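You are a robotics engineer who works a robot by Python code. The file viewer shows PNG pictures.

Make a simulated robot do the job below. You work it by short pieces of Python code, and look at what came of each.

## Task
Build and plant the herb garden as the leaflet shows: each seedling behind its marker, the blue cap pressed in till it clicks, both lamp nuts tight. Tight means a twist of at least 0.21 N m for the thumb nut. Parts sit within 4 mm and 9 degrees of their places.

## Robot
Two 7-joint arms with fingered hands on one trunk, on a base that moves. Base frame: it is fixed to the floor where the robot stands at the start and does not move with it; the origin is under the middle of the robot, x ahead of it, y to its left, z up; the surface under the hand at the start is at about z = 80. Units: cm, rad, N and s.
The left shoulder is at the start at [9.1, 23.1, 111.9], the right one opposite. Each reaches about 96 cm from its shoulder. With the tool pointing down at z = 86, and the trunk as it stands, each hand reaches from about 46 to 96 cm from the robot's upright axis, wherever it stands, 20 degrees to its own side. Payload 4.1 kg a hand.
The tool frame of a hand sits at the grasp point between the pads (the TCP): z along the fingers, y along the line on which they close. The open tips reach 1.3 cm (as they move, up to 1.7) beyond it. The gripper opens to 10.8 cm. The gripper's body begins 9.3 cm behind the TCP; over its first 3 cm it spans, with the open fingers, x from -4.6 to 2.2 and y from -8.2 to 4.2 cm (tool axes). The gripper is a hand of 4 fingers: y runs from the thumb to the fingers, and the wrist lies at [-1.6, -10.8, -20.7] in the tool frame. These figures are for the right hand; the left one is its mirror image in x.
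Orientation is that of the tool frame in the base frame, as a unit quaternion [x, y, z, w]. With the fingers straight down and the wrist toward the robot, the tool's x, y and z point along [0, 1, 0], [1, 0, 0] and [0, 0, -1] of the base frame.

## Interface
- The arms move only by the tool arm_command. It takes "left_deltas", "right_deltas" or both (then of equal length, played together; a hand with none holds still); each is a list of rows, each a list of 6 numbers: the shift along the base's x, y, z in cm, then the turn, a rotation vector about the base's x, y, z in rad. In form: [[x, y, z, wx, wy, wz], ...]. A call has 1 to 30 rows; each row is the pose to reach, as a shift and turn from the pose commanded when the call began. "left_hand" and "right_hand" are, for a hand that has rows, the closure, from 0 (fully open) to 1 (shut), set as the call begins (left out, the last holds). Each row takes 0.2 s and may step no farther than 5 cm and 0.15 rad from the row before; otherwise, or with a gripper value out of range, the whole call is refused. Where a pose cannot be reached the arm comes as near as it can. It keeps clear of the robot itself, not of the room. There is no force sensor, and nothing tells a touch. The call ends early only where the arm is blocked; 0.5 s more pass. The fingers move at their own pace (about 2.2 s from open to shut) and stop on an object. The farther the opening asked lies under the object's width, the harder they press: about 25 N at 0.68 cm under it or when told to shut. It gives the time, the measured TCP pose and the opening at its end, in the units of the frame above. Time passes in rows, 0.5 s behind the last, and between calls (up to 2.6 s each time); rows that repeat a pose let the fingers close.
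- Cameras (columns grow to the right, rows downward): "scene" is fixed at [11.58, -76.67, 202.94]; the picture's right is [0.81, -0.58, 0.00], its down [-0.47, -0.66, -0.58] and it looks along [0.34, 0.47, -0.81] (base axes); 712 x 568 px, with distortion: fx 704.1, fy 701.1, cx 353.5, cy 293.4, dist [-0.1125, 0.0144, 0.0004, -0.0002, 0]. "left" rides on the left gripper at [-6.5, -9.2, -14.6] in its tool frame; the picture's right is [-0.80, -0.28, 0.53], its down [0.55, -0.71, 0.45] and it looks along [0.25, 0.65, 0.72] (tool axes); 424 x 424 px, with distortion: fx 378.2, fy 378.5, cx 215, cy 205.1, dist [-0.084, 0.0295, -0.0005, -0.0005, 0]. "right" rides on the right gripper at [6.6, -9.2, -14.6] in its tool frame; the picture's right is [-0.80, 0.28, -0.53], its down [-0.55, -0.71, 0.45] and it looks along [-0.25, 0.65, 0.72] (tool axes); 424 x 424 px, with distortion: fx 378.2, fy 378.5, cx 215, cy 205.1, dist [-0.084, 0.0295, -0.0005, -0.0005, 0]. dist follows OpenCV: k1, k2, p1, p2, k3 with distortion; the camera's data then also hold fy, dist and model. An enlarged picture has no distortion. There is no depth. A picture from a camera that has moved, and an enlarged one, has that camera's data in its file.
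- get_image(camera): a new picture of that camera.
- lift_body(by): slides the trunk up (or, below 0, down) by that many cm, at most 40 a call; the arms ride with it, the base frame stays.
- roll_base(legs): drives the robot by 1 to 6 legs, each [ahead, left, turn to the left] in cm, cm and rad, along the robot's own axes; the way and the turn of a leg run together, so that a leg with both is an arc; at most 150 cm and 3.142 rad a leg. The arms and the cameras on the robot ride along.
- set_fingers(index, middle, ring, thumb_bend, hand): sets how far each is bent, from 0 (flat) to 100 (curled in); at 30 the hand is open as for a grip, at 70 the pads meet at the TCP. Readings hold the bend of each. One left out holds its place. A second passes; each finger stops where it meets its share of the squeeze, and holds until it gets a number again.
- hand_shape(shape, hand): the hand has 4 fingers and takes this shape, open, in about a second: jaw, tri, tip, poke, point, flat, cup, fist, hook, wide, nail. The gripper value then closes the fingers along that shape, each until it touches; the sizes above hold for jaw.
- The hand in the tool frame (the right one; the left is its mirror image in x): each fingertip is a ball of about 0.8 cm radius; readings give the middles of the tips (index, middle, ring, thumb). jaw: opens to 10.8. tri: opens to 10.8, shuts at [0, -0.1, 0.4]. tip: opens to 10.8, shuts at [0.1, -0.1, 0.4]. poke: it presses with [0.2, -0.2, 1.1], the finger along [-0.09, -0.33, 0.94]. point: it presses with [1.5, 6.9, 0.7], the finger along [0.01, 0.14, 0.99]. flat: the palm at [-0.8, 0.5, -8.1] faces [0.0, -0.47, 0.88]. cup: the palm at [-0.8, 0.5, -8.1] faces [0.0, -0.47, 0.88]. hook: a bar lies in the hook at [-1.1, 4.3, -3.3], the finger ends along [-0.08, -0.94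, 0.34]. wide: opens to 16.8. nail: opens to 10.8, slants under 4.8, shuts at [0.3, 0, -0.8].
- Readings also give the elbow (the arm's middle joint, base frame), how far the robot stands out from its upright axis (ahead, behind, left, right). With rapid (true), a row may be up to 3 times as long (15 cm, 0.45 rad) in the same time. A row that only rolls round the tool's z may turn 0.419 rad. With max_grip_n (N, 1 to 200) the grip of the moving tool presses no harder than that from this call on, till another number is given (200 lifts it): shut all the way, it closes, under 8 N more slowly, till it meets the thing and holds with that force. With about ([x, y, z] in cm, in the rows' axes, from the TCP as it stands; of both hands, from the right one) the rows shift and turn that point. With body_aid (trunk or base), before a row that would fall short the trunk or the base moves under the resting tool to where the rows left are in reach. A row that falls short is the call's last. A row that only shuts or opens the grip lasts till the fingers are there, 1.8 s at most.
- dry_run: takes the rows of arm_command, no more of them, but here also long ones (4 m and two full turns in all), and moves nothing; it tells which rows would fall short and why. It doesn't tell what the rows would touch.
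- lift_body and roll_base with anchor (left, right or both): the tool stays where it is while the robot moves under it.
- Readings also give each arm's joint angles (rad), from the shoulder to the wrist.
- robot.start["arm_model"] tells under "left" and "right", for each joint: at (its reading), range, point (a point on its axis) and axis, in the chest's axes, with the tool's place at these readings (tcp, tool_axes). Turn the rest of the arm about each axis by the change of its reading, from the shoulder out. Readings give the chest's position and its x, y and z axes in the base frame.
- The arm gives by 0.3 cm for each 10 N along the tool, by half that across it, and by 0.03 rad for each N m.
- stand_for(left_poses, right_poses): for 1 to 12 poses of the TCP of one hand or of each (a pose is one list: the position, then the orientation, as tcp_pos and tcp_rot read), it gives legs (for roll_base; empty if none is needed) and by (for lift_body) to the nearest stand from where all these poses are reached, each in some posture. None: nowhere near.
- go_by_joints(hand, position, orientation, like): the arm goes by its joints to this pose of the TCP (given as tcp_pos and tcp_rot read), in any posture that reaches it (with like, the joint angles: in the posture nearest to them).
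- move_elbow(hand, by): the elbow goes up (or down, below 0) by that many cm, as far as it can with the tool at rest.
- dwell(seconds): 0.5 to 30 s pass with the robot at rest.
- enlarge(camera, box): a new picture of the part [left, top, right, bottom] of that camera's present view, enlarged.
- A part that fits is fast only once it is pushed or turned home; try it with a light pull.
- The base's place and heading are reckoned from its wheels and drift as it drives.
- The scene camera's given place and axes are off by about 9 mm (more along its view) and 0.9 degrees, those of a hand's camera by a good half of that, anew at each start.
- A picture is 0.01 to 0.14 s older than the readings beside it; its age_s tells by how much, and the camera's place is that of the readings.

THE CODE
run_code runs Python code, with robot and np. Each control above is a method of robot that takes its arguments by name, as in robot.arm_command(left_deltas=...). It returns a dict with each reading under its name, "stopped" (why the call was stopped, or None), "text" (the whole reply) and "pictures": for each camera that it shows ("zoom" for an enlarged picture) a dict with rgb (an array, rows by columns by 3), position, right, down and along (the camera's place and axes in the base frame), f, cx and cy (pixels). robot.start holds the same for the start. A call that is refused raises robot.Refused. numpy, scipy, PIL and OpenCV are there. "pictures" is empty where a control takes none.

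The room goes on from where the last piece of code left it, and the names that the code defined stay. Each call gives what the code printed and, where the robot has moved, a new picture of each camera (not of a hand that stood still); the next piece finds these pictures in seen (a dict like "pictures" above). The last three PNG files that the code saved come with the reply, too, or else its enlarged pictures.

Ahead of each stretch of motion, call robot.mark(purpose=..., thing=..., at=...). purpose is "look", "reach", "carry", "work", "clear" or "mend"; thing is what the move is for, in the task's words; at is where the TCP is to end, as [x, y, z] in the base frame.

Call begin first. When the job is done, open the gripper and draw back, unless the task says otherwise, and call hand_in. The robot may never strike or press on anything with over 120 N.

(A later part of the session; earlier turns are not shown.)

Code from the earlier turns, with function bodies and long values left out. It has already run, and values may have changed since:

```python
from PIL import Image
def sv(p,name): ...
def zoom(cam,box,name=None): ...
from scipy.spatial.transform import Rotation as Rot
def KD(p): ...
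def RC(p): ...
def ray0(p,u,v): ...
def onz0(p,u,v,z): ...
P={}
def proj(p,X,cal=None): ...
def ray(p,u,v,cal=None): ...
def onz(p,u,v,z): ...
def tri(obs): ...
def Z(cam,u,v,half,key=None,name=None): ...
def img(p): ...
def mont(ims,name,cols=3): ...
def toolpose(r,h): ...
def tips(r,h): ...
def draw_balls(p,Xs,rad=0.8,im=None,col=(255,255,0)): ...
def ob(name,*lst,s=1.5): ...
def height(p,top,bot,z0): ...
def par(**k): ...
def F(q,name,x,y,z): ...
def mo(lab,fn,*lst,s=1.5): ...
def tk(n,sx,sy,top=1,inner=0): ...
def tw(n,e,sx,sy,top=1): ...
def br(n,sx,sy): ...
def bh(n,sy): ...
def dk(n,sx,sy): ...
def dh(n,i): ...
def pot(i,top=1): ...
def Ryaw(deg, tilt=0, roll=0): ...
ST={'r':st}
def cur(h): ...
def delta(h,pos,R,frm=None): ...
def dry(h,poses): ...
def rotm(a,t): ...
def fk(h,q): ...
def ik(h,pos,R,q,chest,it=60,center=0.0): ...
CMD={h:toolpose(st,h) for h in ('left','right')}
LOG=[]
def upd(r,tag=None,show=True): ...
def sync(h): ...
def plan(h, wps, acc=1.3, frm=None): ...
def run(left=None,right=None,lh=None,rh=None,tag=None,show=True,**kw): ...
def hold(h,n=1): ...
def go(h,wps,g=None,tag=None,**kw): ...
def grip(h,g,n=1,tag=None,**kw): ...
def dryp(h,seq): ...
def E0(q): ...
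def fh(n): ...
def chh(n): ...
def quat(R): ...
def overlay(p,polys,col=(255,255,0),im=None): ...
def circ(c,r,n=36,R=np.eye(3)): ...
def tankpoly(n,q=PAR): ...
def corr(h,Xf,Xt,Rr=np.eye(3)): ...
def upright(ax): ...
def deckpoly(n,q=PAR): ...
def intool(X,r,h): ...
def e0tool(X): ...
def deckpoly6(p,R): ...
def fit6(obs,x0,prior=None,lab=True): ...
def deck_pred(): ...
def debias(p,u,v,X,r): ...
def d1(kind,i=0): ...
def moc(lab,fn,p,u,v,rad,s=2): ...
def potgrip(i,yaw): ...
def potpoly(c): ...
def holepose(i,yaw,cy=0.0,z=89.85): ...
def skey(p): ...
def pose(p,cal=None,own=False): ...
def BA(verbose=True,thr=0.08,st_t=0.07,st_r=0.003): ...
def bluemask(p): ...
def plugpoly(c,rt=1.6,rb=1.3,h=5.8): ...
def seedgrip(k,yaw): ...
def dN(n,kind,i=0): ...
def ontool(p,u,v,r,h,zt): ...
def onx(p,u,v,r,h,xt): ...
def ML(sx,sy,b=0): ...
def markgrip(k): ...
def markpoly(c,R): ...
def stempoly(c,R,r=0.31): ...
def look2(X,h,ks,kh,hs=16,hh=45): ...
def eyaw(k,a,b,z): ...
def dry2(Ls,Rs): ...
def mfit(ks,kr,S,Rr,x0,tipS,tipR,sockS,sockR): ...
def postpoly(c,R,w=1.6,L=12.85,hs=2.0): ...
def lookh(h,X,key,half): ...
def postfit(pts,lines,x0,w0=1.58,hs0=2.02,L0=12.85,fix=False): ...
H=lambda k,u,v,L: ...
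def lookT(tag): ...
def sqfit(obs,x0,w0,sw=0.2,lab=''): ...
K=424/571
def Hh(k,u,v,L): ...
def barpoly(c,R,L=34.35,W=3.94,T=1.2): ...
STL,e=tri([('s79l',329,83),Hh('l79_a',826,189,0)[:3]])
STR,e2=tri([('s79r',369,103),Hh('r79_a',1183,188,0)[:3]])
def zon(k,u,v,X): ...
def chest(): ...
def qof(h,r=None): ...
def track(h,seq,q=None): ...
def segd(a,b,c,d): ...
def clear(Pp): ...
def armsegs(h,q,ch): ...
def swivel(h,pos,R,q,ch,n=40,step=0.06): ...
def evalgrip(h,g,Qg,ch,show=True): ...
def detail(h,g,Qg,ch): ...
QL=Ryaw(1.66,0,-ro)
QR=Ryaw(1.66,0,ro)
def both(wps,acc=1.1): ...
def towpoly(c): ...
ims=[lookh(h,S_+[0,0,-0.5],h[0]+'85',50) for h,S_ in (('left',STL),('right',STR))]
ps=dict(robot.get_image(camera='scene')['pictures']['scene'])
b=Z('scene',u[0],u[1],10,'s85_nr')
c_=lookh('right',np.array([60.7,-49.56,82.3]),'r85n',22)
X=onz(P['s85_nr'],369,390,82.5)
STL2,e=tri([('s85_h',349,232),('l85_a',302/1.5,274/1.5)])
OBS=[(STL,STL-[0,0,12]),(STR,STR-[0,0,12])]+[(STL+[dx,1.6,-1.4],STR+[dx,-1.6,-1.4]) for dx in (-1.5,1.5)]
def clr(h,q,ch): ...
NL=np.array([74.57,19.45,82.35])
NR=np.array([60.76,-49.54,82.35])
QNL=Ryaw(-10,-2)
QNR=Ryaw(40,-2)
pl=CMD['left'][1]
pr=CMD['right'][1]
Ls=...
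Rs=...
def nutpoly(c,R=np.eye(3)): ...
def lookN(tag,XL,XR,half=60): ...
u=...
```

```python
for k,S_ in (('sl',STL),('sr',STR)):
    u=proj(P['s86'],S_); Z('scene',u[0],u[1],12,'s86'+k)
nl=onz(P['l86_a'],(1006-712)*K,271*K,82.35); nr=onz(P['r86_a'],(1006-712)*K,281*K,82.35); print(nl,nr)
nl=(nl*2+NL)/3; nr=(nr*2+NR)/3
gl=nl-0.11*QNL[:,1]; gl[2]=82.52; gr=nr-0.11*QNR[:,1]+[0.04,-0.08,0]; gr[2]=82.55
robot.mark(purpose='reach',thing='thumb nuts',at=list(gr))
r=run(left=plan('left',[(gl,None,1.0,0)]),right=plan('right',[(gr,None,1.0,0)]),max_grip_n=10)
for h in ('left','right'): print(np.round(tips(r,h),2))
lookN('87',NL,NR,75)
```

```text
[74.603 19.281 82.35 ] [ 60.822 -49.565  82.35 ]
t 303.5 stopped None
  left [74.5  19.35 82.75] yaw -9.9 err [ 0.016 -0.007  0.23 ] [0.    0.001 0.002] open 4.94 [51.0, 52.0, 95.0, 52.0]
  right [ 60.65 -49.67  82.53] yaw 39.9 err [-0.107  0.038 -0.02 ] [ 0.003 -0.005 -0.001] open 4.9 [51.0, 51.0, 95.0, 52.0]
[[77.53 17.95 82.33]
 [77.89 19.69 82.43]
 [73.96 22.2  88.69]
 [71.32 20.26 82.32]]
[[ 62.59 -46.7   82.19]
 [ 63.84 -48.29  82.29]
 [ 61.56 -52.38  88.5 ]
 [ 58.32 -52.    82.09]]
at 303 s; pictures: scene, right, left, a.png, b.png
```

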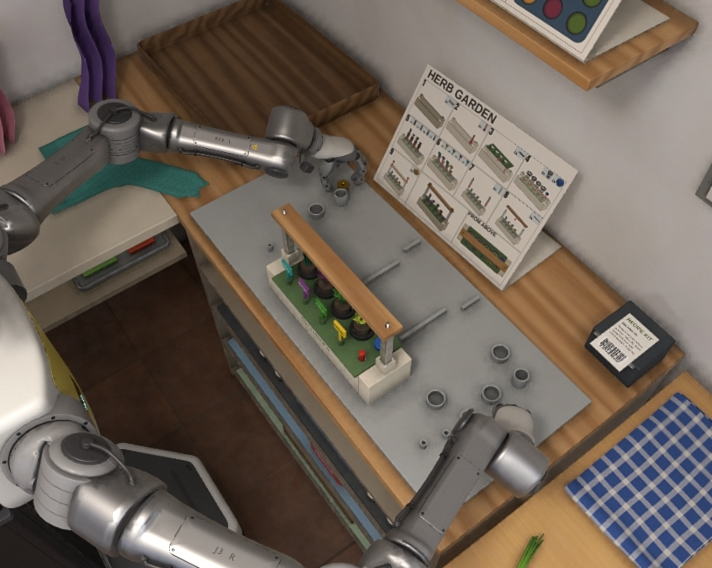

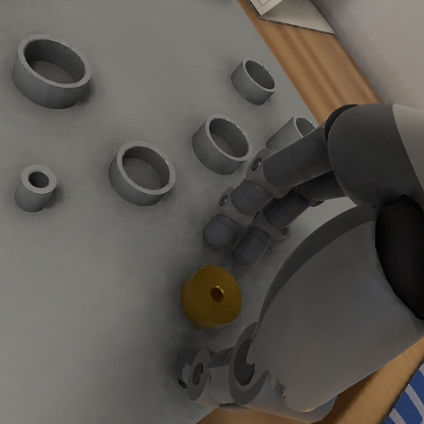

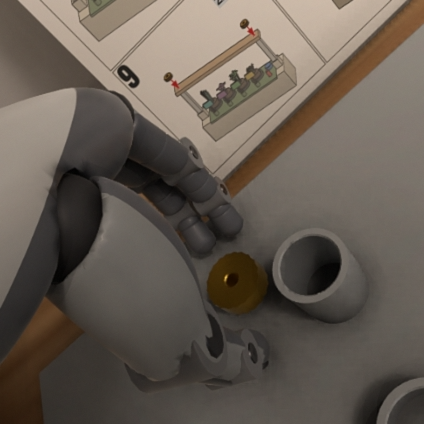

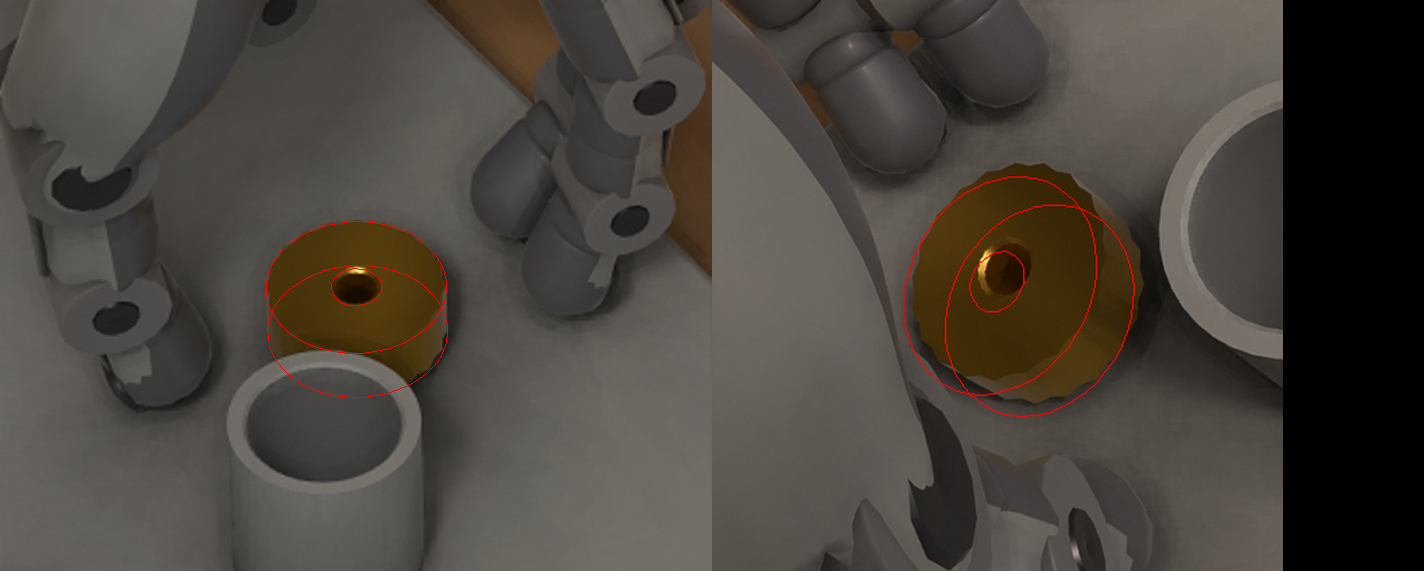

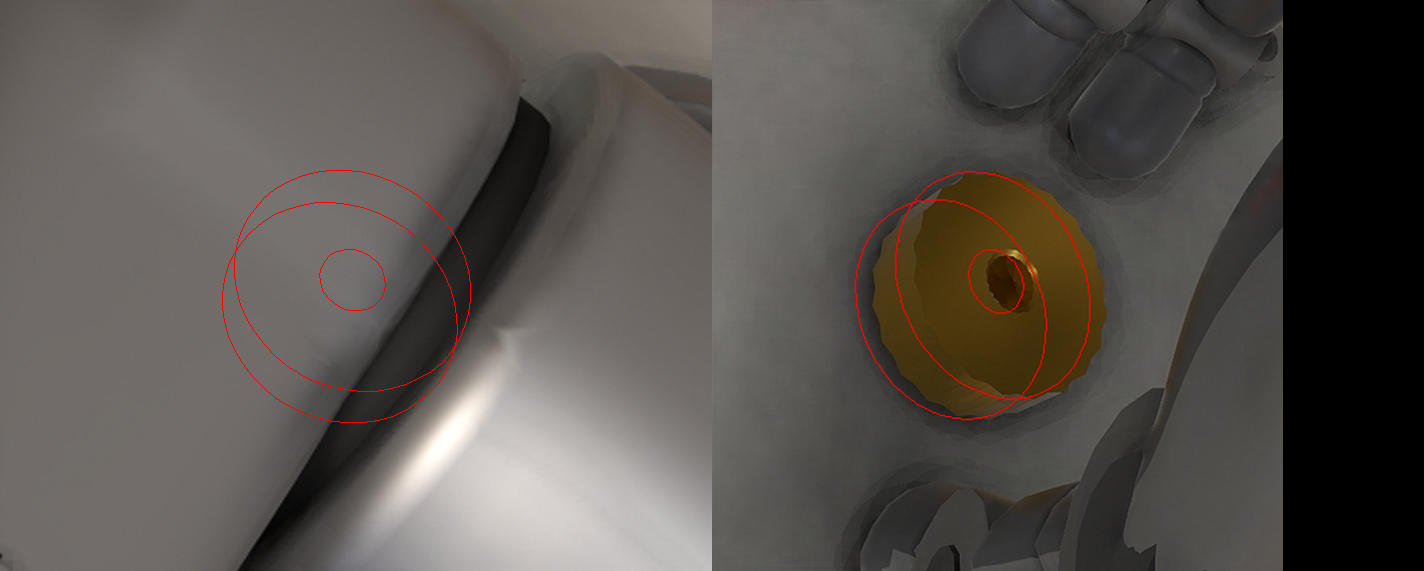

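```python
gl2=CMD['left'][1]+[0.03,-0.06,0.13]; gr2=CMD['right'][1]-0.1*QNR[:,0]+[0,0,0.02]
robot.mark(purpose='reach',thing='thumb nuts',at=list(gr2))
r=run(left=[(gl2,QNL)]*5,right=[(gr2,QNR)]*5,lh=1.0,rh=1.0,max_grip_n=10)
for h in ('left','right'): print(np.round(tips(r,h),2))
lookN('88',NL,NR,75)
```

```text
t 305.0 stopped None
  left [74.5  19.29 82.79] yaw -9.9 err [-0.014 -0.007  0.14 ] [0.    0.001 0.002] open 2.0 [64.0, 64.0, 95.0, 60.0]
  right [ 60.71 -49.92  82.68] yaw 39.8 err [-0.111 -0.136  0.11 ] [-0.    -0.001 -0.003] open 1.82 [63.0, 65.0, 95.0, 61.0]
[[75.93 18.06 82.45]
 [76.15 19.88 82.35]
 [73.96 22.14 88.73]
 [72.24 19.82 82.42]]
[[ 61.48 -48.04  82.36]
 [ 62.34 -49.89  82.28]
 [ 61.64 -52.62  88.65]
 [ 58.93 -51.64  82.21]]
at 305 s; pictures: scene, right, left, a.png, b.png
```

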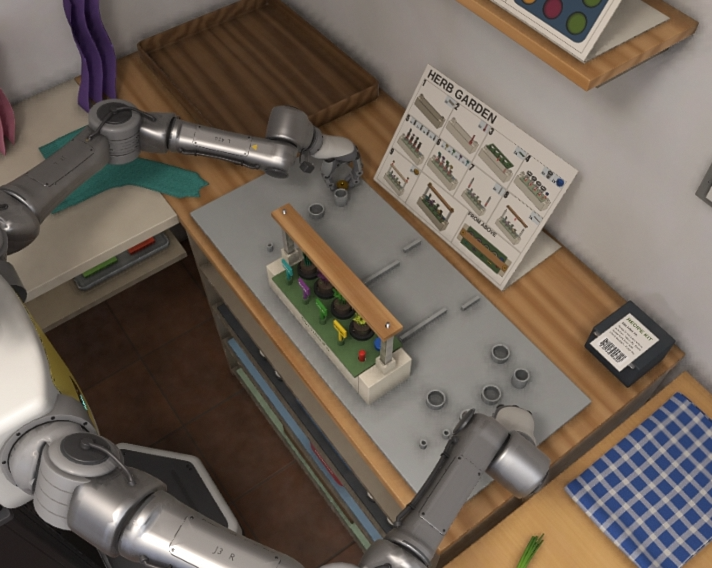

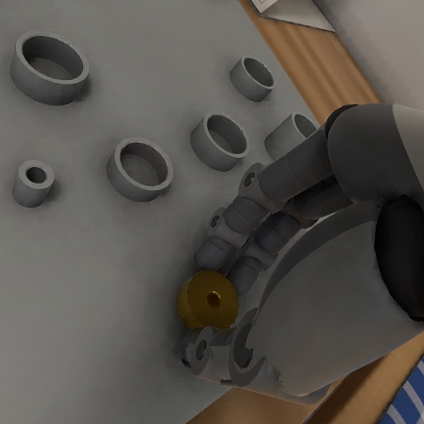

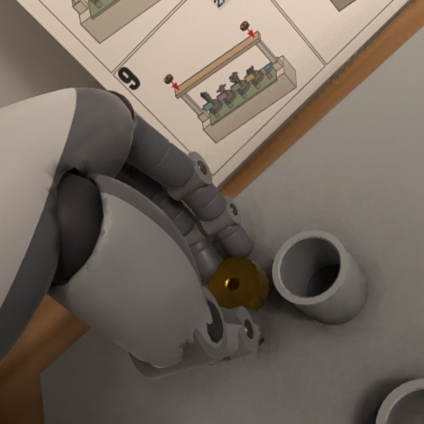

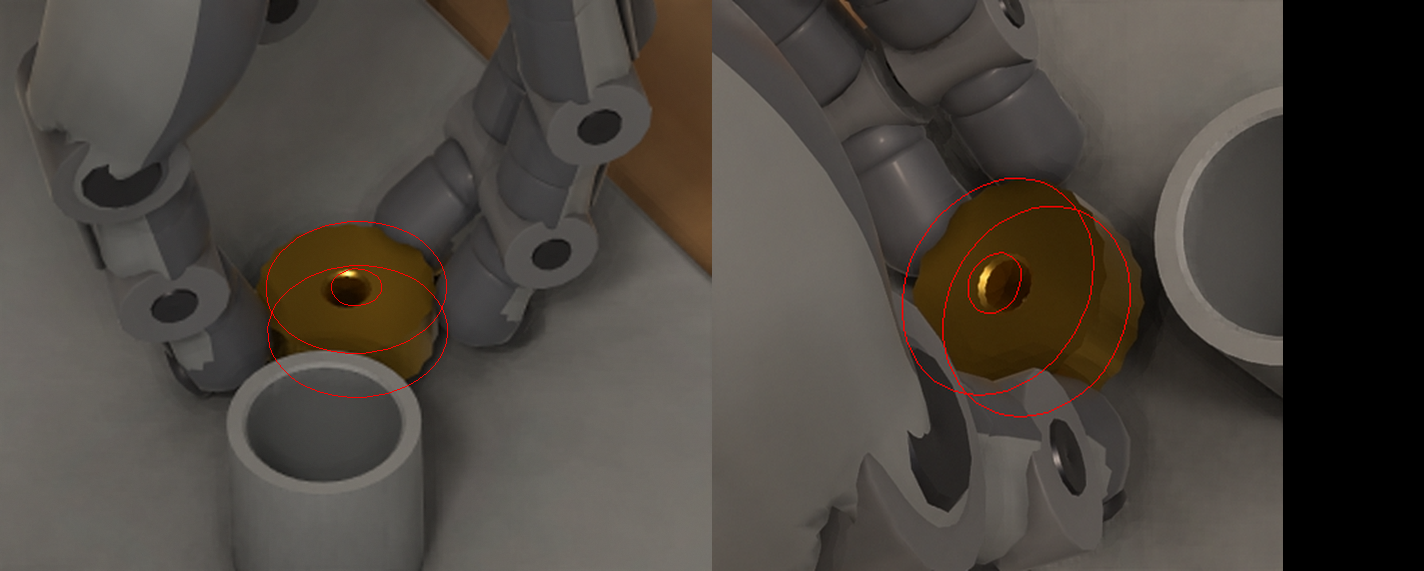

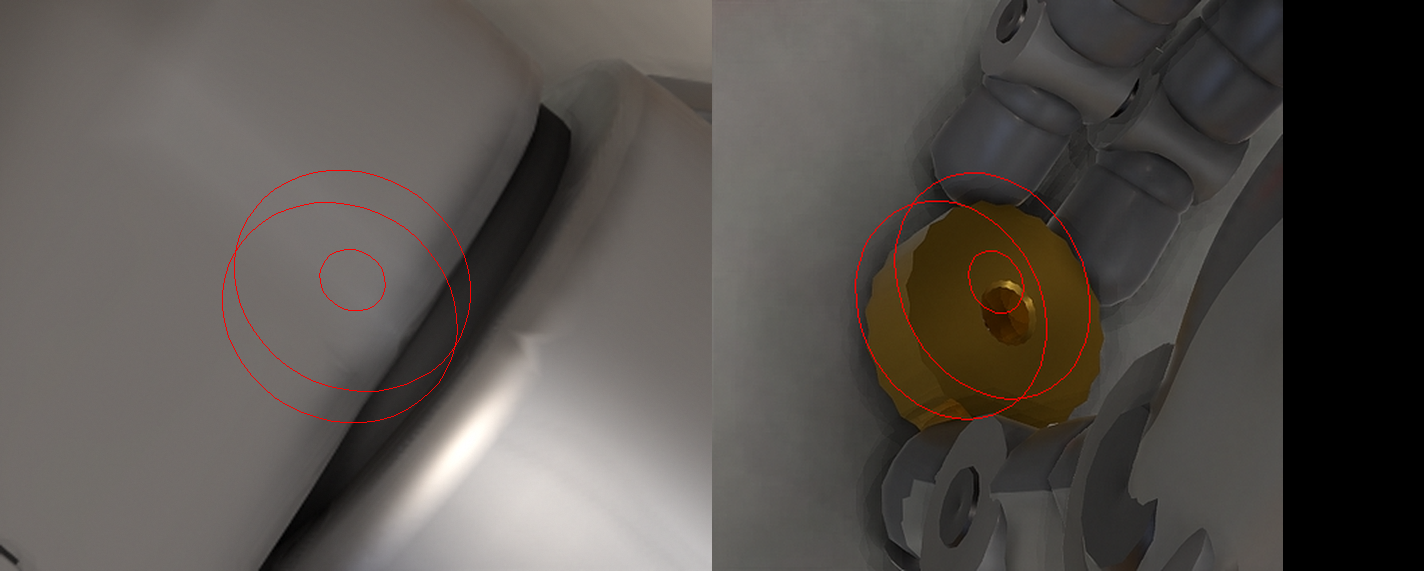

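```python
RG={h:toolpose(ST['r'],h) for h in ('left','right')}
pl=CMD['left'][1]+[0,0,3.0]; pr=CMD['right'][1]+[0,0,3.0]
robot.mark(purpose='carry',thing='thumb nuts',at=list(STR+[0,0,0.5]))
r=run(left=plan('left',[(pl,None,0.8,0)]),right=plan('right',[(pr,None,0.8,0)]),max_grip_n=10)
for h in ('left','right'): print(np.round(r[h+'_fingertips'],2))
lookN('89',NL+[0,0,2.85],NR+[-0.2,-0.3,2.85],50)
```

```text
t 306.3 stopped None
  left [74.62 19.22 85.62] yaw -9.9 err [ 0.106 -0.077 -0.03 ] [0.    0.001 0.002] open 1.88 [64.0, 65.0, 100.0, 61.0]
  right [ 60.78 -49.88  85.44] yaw 39.9 err [-0.041 -0.096 -0.13 ] [ 0.006 -0.006 -0.001] open 1.9 [64.0, 65.0, 100.0, 61.0]
[[-0.99  1.44  0.39]
 [ 0.99  1.5   0.45]
 [ 2.71 -0.51 -7.04]
 [ 0.03 -2.03  0.3 ]]
[[ 0.98  1.63  0.4 ]
 [-0.85  1.29  0.38]
 [-2.63 -0.57 -6.99]
 [-0.07 -2.06  0.36]]
at 306 s; pictures: scene, right, left, a.png, b.png
```

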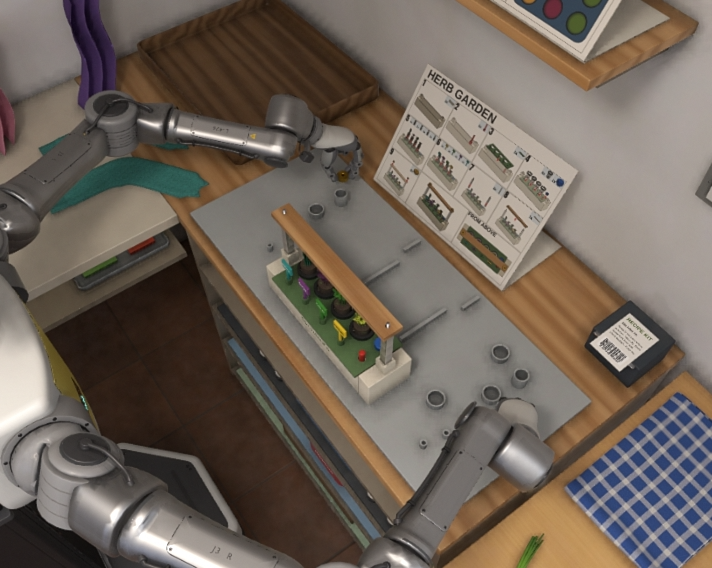

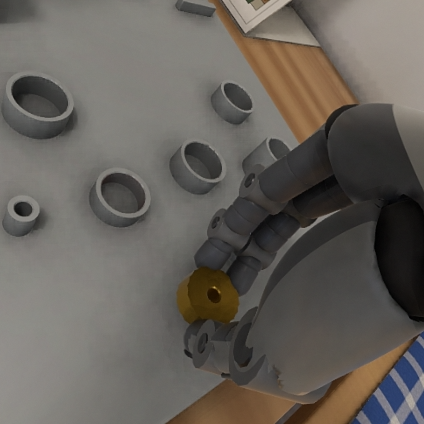

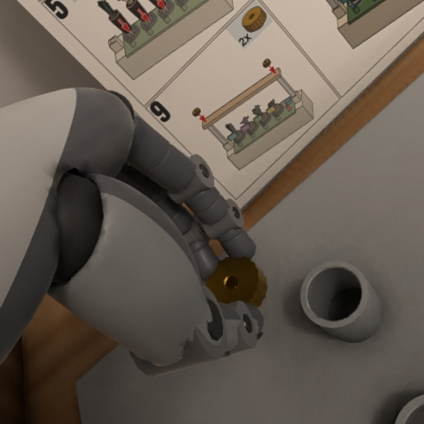

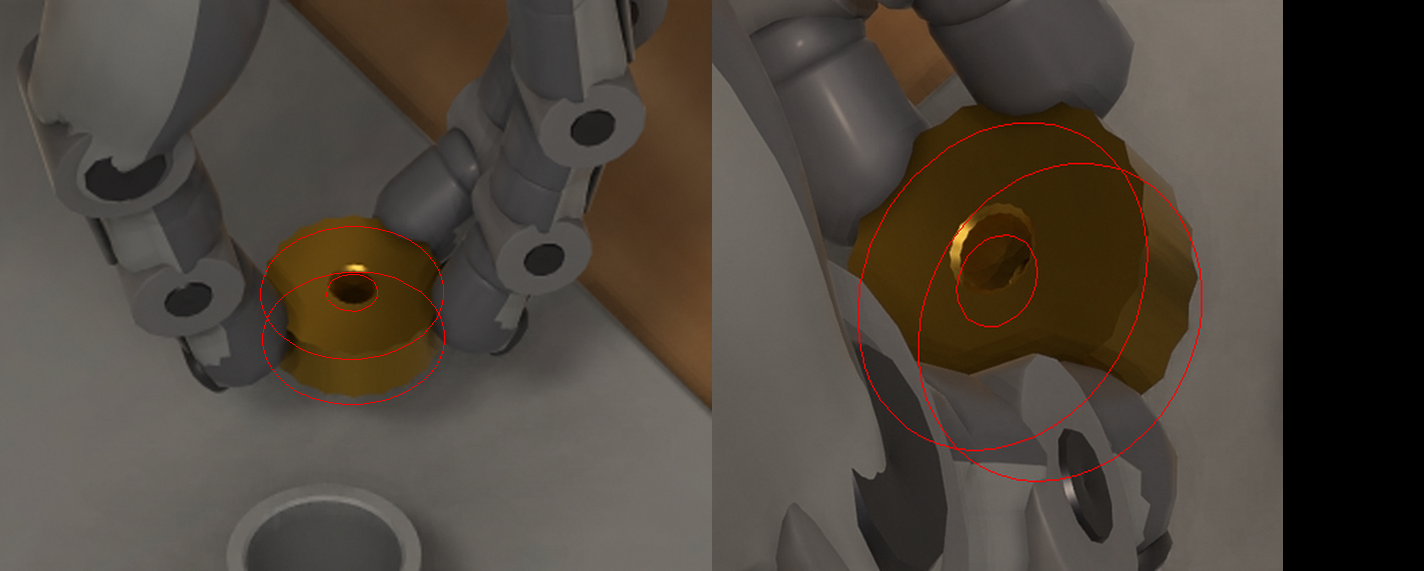

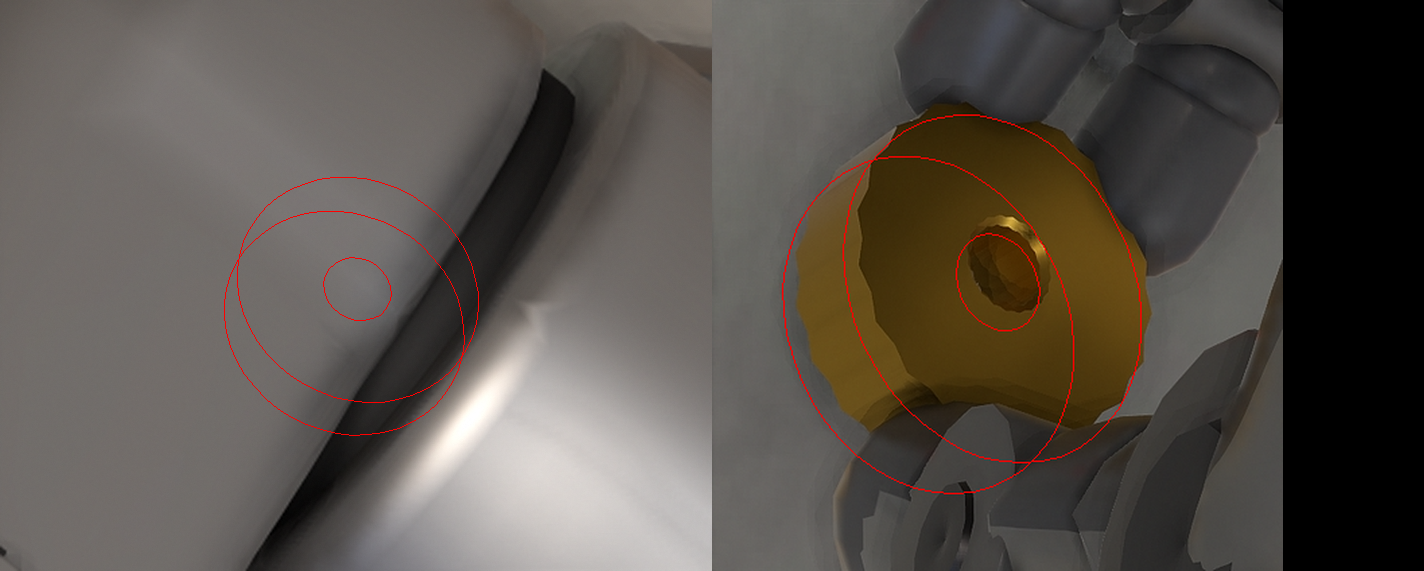

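```python
X,e=tri([('s89l',353,283),Hh('l89_a',992,247,0)[:3]]); nLt=intool(X,ST['r'],'left'); print(X,e,nLt)
nRt=ontool('r89_a',(1009-712)*K,263*K,ST['r'],'right',nLt[2]); print(nRt, intool(np.array([60.7,-49.8,82.4]),LOG[-2],'right'))
mont([P['s86sl'],P['s86sr']],'a.png',2)
def nutpose(h,top,yaw,nt,tilt=-2):
    R=Ryaw(yaw,tilt); return np.asarray(top)-R@nt,R
for h,S_,nt in (('left',STL,nLt),('right',STR,nRt)):
    p,R=nutpose(h,S_+[0,0,1.0],0,nt)
    q0=track(h,plan(h,[(CMD[h][1]+[0,0,15],None,4,4),(p+[0,0,3],R,4,0),(p,R,4,0)]))[-1][0]
    for sg in (1,-1):
        q=q0; out=[]
        for y in range(0,sg*151,sg*5):
            p,R=nutpose(h,S_+[0,0,0.5],y,nt); q,e,mg,Pp=ik(h,p,R,q,chest())
            if y%15==0: out.append((y,round(float(e),1),round(float(mg.min()),2),int(mg.argmin())+1,round(float(clr(h,q,chest())),0)))
        print(h,out)
```

```text
[74.418 19.156 85.782] [0.031, 0.031] [-0.098 -0.182 -0.169]
[ 0.319 -0.186 -0.169] [0.099 0.059 0.282]
left [(0, 0.0, 0.3, 4, 18.0), (15, 0.0, 0.32, 4, 17.0), (30, 0.0, 0.28, 6, 16.0), (45, 0.0, 0.23, 6, 16.0), (60, 0.0, 0.19, 6, 16.0), (75, 0.0, 0.18, 6, 16.0), (90, 0.0, 0.13, 7, 17.0), (105, 0.0, 0.04, 7, 17.0), (120, 0.0, 0.0, 7, 18.0), (135, 0.0, 0.0, 7, 18.0), (150, 5.8, 0.0, 5, 19.0)]
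left [(0, 0.0, 0.3, 4, 18.0), (-15, 0.0, 0.3, 4, 18.0), (-30, 0.0, 0.32, 4, 18.0), (-45, 0.0, 0.38, 4, 18.0), (-60, 0.0, 0.46, 4, 18.0), (-75, 0.0, 0.57, 4, 18.0), (-90, 0.0, 0.7, 4, 18.0), (-105, 0.0, 0.64, 6, 18.0), (-120, 0.0, 0.45, 6, 18.0), (-135, 0.0, 0.3, 6, 18.0), (-150, 0.0, 0.17, 6, 18.0)]
right [(0, 0.0, 0.25, 4, 18.0), (15, 0.0, 0.29, 4, 18.0), (30, 0.0, 0.34, 4, 18.0), (45, 0.0, 0.43, 4, 18.0), (60, 0.0, 0.54, 4, 18.0), (75, 0.0, 0.67, 4, 18.0), (90, 0.0, 0.66, 6, 18.0), (105, 0.0, 0.47, 6, 18.0), (120, 0.0, 0.31, 6, 18.0), (135, 0.0, 0.17, 6, 18.0), (150, 0.0, 0.08, 6, 18.0)]
right [(0, 0.0, 0.25, 4, 18.0), (-15, 0.0, 0.25, 4, 17.0), (-30, 0.0, 0.27, 4, 16.0), (-45, 0.0, 0.23, 6, 16.0), (-60, 0.0, 0.17, 6, 16.0), (-75, 0.0, 0.14, 6, 16.0), (-90, 0.0, 0.13, 6, 17.0), (-105, 0.0, 0.08, 7, 18.0), (-120, 0.0, 0.0, 7, 18.0), (-135, 0.0, 0.0, 7, 18.0), (-150, 1.2, 0.0, 3, 18.0)]
at 306 s; pictures: a.png
```

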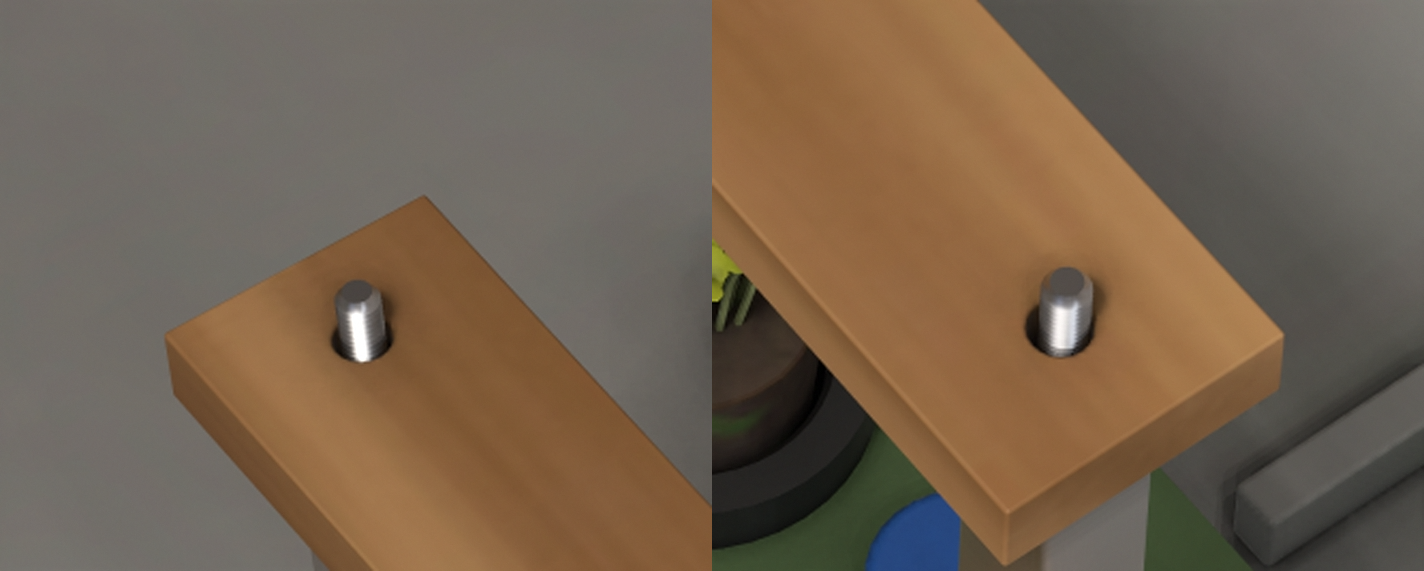

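```python
nLt=ontool('l89_a',(992-712)*K,247*K,ST['r'],'left',0.25); nRt=ontool('r89_a',(1009-712)*K,263*K,ST['r'],'right',0.25); print(nLt,nRt)
SL=onz(P['s86sl'],358,291,103.43); SR=onz(P['s86sr'],1067-712,279,103.43); print(SL,SR)
pl,Ql=nutpose('left',SL+[0,0,4.0],88,nLt); pr,Qr=nutpose('right',SR+[0,0,4.0],88,nRt)
Ls=plan('left',[(CMD['left'][1]+[-2,0,10],Ryaw(0,-2),3.5,5),([62,13,108.5],Ryaw(40,-2),4,6),(pl+[0,0,1.2],Ql,4,1),(pl,Ql,1.2,0)])
Rs=plan('right',[(CMD['right'][1]+[-1,1,12],Ryaw(50,-2),3.5,5),([55,-38,108.5],Ryaw(72,-2),4,5),(pr+[0,0,1.2],Qr,3,1),(pr,Qr,1.2,0)])
for h,s in (('left',Ls),('right',Rs)): print([round(float(clr(h,x[0],chest())),1) for x in track(h,s)])
n=max(len(Ls),len(Rs)); Lx=Ls+[Ls[-1]]*(n-len(Ls)); Rx=Rs+[Rs[-1]]*(n-len(Rs))
ys=np.linspace(88,-92,10)[1:]
ok=dry2(Lx+[nutpose('left',SL+[0,0,0.6],y,nLt) for y in ys],Rx+[nutpose('right',SR+[0,0,0.6],y,nRt) for y in ys]); print(n)
```

```text
[0.09 0.1  0.25] [0.129 0.058 0.25 ]
[ 51.03    3.506 103.43 ] [ 51.923 -27.681 103.43 ]
[12.6, 12.5, 13.0, 13.5, 13.9, 14.4, 15.7, 17.7, 19.5, 20.9, 21.3, 21.3, 21.5, 21.6, 21.6, 21.6, 21.4, 20.4]
[21.8, 22.1, 22.9, 23.9, 24.6, 24.8, 25.4, 25.7, 25.1, 24.1, 23.3, 22.7, 21.9]
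every row is in reach
18
at 306 s; pictures: scene
```

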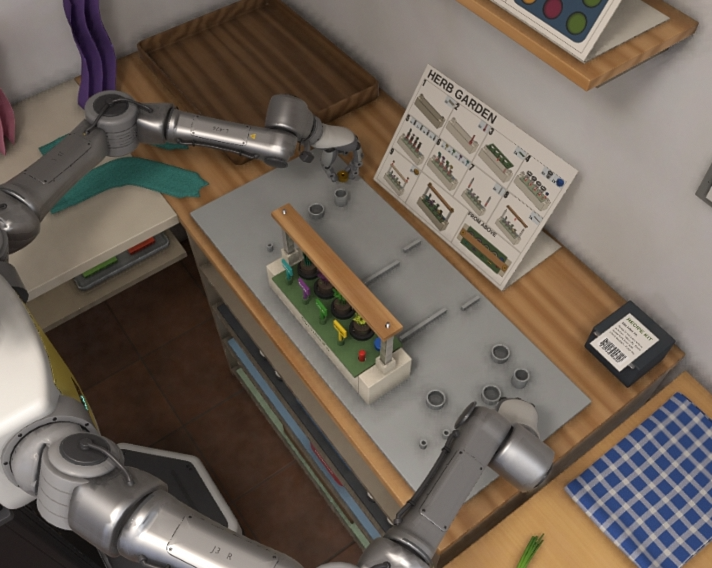

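```python
robot.mark(purpose='carry',thing='thumb nuts',at=list(pr+[0,0,-3.5]))
r=run(left=Ls,right=Rs,max_grip_n=10)
def lookS(tag,half=62,dz=1.5):
    ps=dict(robot.get_image(camera='scene')['pictures']['scene']); ps['cam']='scene'; P['s'+tag]=ps
    for i,(h,X) in enumerate((('left',SL),('right',SR))):
        u=proj(ps,X+[0,0,dz-0.5]); a=Z('scene',u[0],u[1],18,'s'+tag+h[0]); b=lookh(h,X+[0,0,dz],h[0]+tag,half)
        mont([img(a),img(b).resize((571,571),Image.LANCZOS)],'ab'[i]+'.png',2)
lookS('90',55,2.0)
```

```text
t 310.4 stopped None
  left [ 51.22   3.18 107.7 ] yaw 88.3 err [ 0.103 -0.213  0.024] [-0.005  0.005  0.005] open 1.82 [65.0, 65.0, 100.0, 60.0]
  right [ 52.07 -27.72 107.63] yaw 87.9 err [ 0.021  0.032 -0.048] [ 0.007  0.003 -0.001] open 1.83 [64.0, 66.0, 100.0, 61.0]
at 310 s; pictures: scene, right, left, a.png, b.png
```

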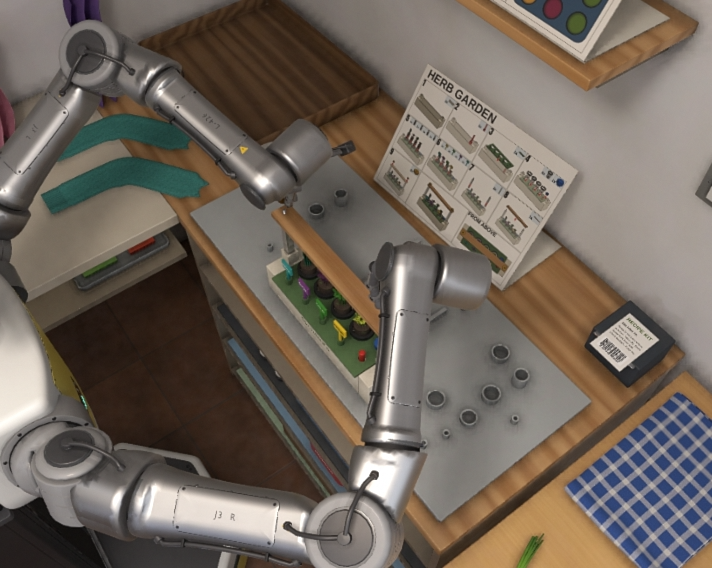

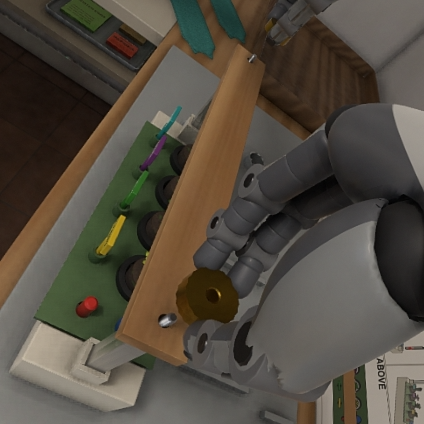

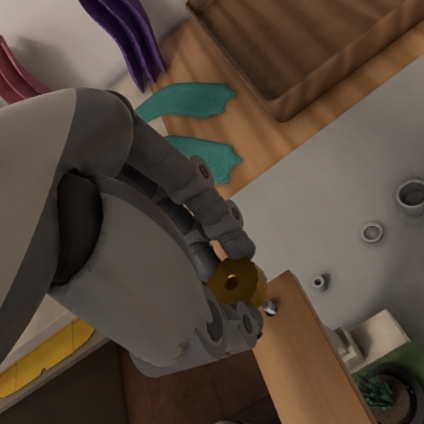

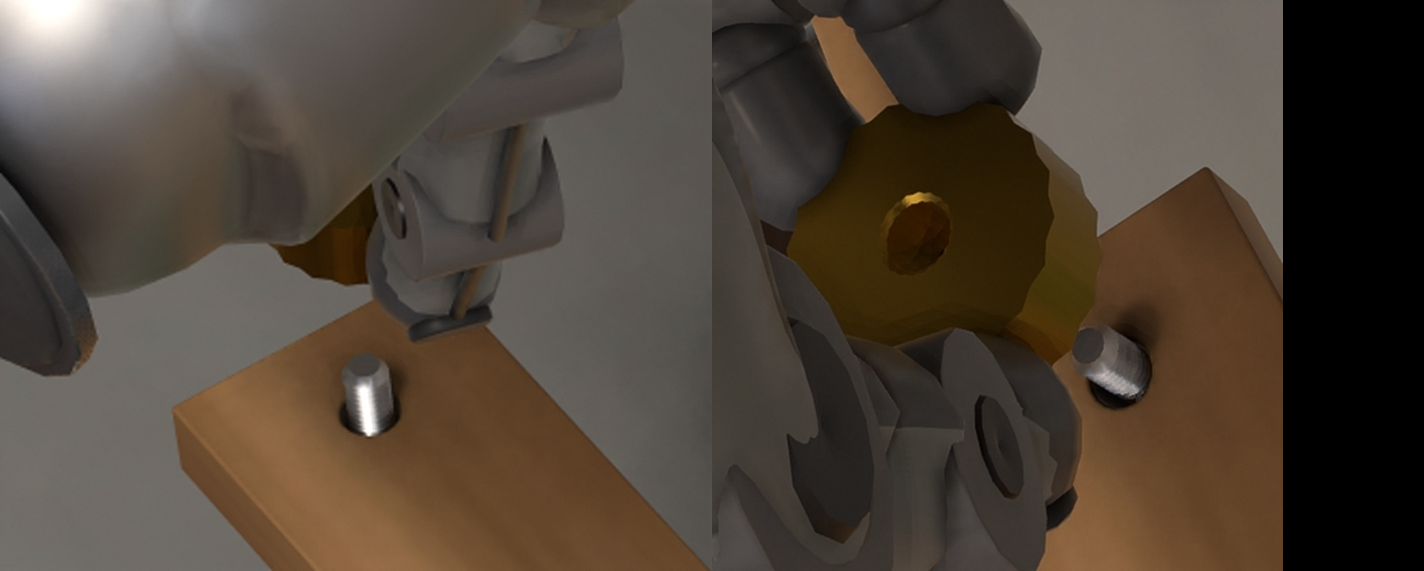

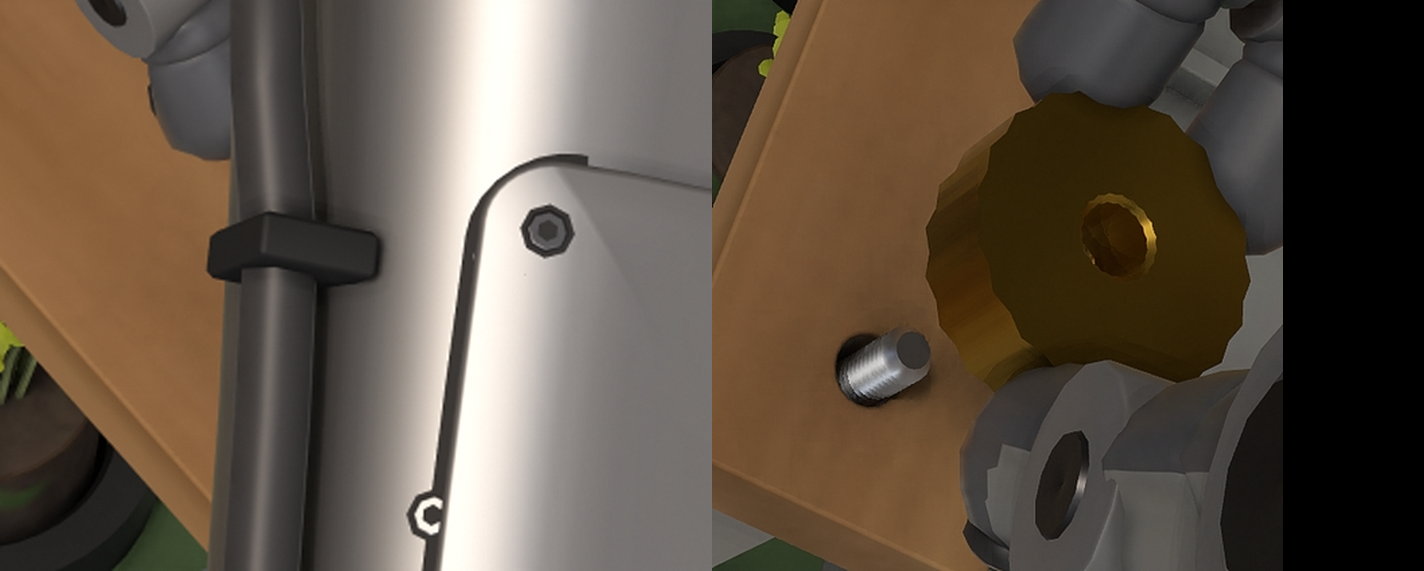

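```python
r=ST['r']
sl,e=tri([('s90l',365,364),Hh('l90_a',1088,345,0)[:3]]); print('stud L',sl,e,onz(P['l90_a'],(1088-712)*K,345*K,103.43))
sr=onz(P['r90_a'],(912-712)*K,351*K,103.43); print('stud R',sr)
nLt=ontool('l90_a',(917-712)*K,233*K,r,'left',0.25); nRt=ontool('r90_a',(1120-712)*K,235*K,r,'right',0.25); print(nLt,nRt)
R_,t_=toolpose(r,'left'); nl=t_+R_@nLt; R_,t_=toolpose(r,'right'); nr=t_+R_@nRt; print(nl,nr)
a=Z('right',268,42,36,'r90_x'); 
mont([overlay(P['s90l'],nutpoly(nl),(255,0,0)),overlay(a,nutpoly(nl)+[SL],(255,0,0)).resize((571,571),Image.LANCZOS)],'a.png',2)
mont([overlay(P['l90_a'],nutpoly(nl),(255,0,0)).resize((636,636),Image.LANCZOS),overlay(P['r90_a'],nutpoly(nr),(255,0,0)).resize((636,636),Image.LANCZOS)],'b.png',2)
```

```text
stud L [ 51.027   3.46  103.449] [0.038, 0.038] [ 51.04    3.429 103.43 ]
stud R [ 52.045 -27.751 103.43 ]
[-0.008 -0.007  0.25 ] [-0.027 -0.027  0.25 ]
[ 51.227   3.181 107.45 ] [ 52.096 -27.737 107.379]
at 310 s; pictures: a.png, b.png
```

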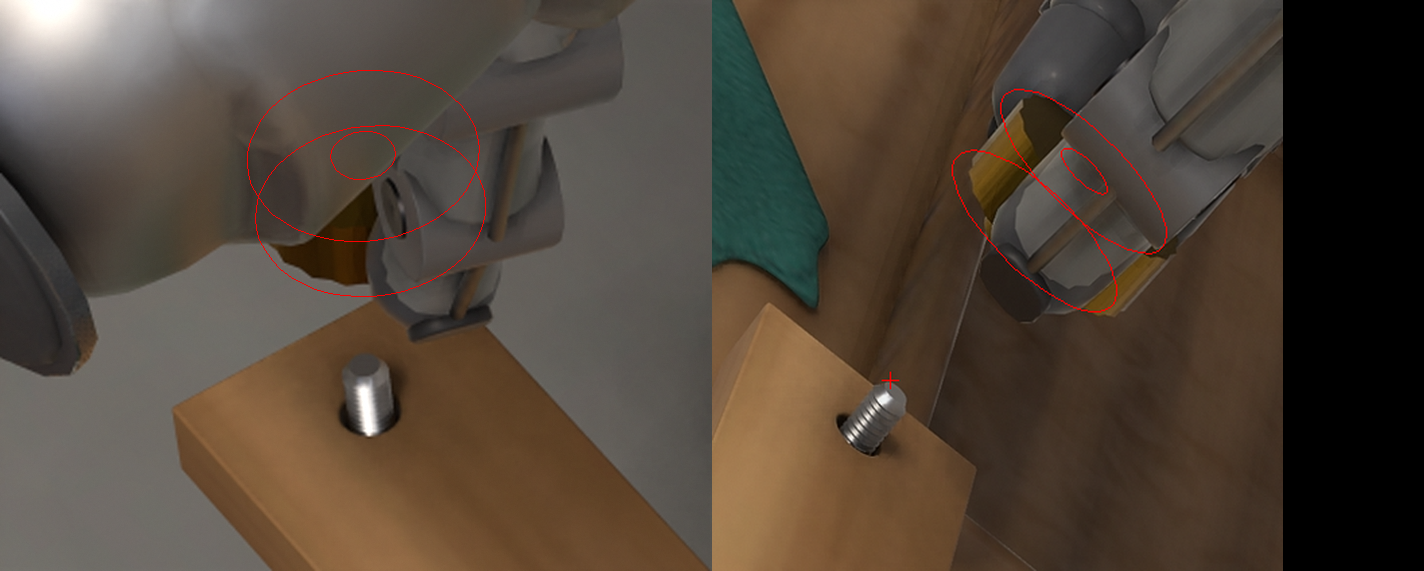

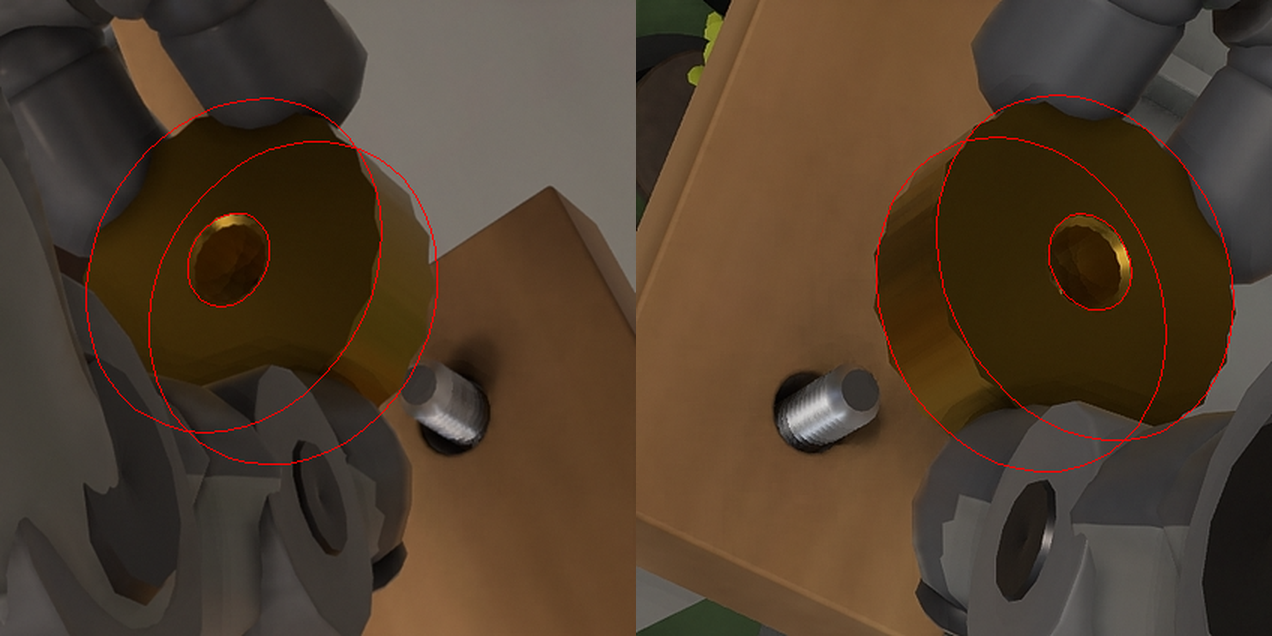

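```python
pl=CMD['left'][1]+[-0.18,0.22,-2.85]; pr=CMD['right'][1]+[-0.05,-0.01,-2.8]
robot.mark(purpose='carry',thing='thumb nuts',at=list(pr+[0,0,-0.5]))
r=run(left=plan('left',[(pl+[0,0,1],None,1.0,0.5),(pl,None,0.6,0)]),right=plan('right',[(pr+[0,0,1],None,1.0,0.5),(pr,None,0.6,0)]),max_grip_n=10)
lookS('91',70,0.0)
R_,t_=toolpose(r,'left'); nl=t_+R_@nLt; R_,t_=toolpose(r,'right'); nr=t_+R_@nRt; print(nl,nr)
cbar=(SL+SR)/2+[0,0,-0.8]; Rbar=Rot.from_euler('z',1.64,degrees=True).as_matrix(); pol=barpoly(cbar,Rbar,34.45)
u=proj(P['r91'],SL); a=Z('right',u[0],u[1],26,'r91_x')
mont([overlay(P['s91l'],nutpoly(nl)+[SL],(255,0,0)),img(a).resize((571,571),Image.LANCZOS)],'a.png',2)
mont([overlay(P['l91_a'],nutpoly(nl)+pol,(255,0,0)).resize((636,636),Image.LANCZOS),overlay(P['r91_a'],nutpoly(nr)+pol,(255,0,0)).resize((636,636),Image.LANCZOS)],'b.png',2)
mont([overlay(P['l90_a'],pol,(255,0,0)).resize((636,636),Image.LANCZOS),overlay(P['r90_a'],pol,(255,0,0)).resize((636,636),Image.LANCZOS)],'c.png',2)
```

```text
t 311.8 stopped None
  left [ 50.79   3.49 104.9 ] yaw 88.2 err [-0.147 -0.123  0.074] [-0.005  0.005  0.003] open 1.84 [65.0, 65.0, 100.0, 61.0]
  right [ 51.99 -27.62 104.89] yaw 87.9 err [-0.009  0.142  0.012] [ 0.007  0.003 -0.001] open 1.89 [64.0, 66.0, 100.0, 61.0]
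[ 50.797   3.491 104.65 ] [ 52.016 -27.637 104.639]
at 312 s; pictures: scene, right, left, a.png, b.png, c.png
```

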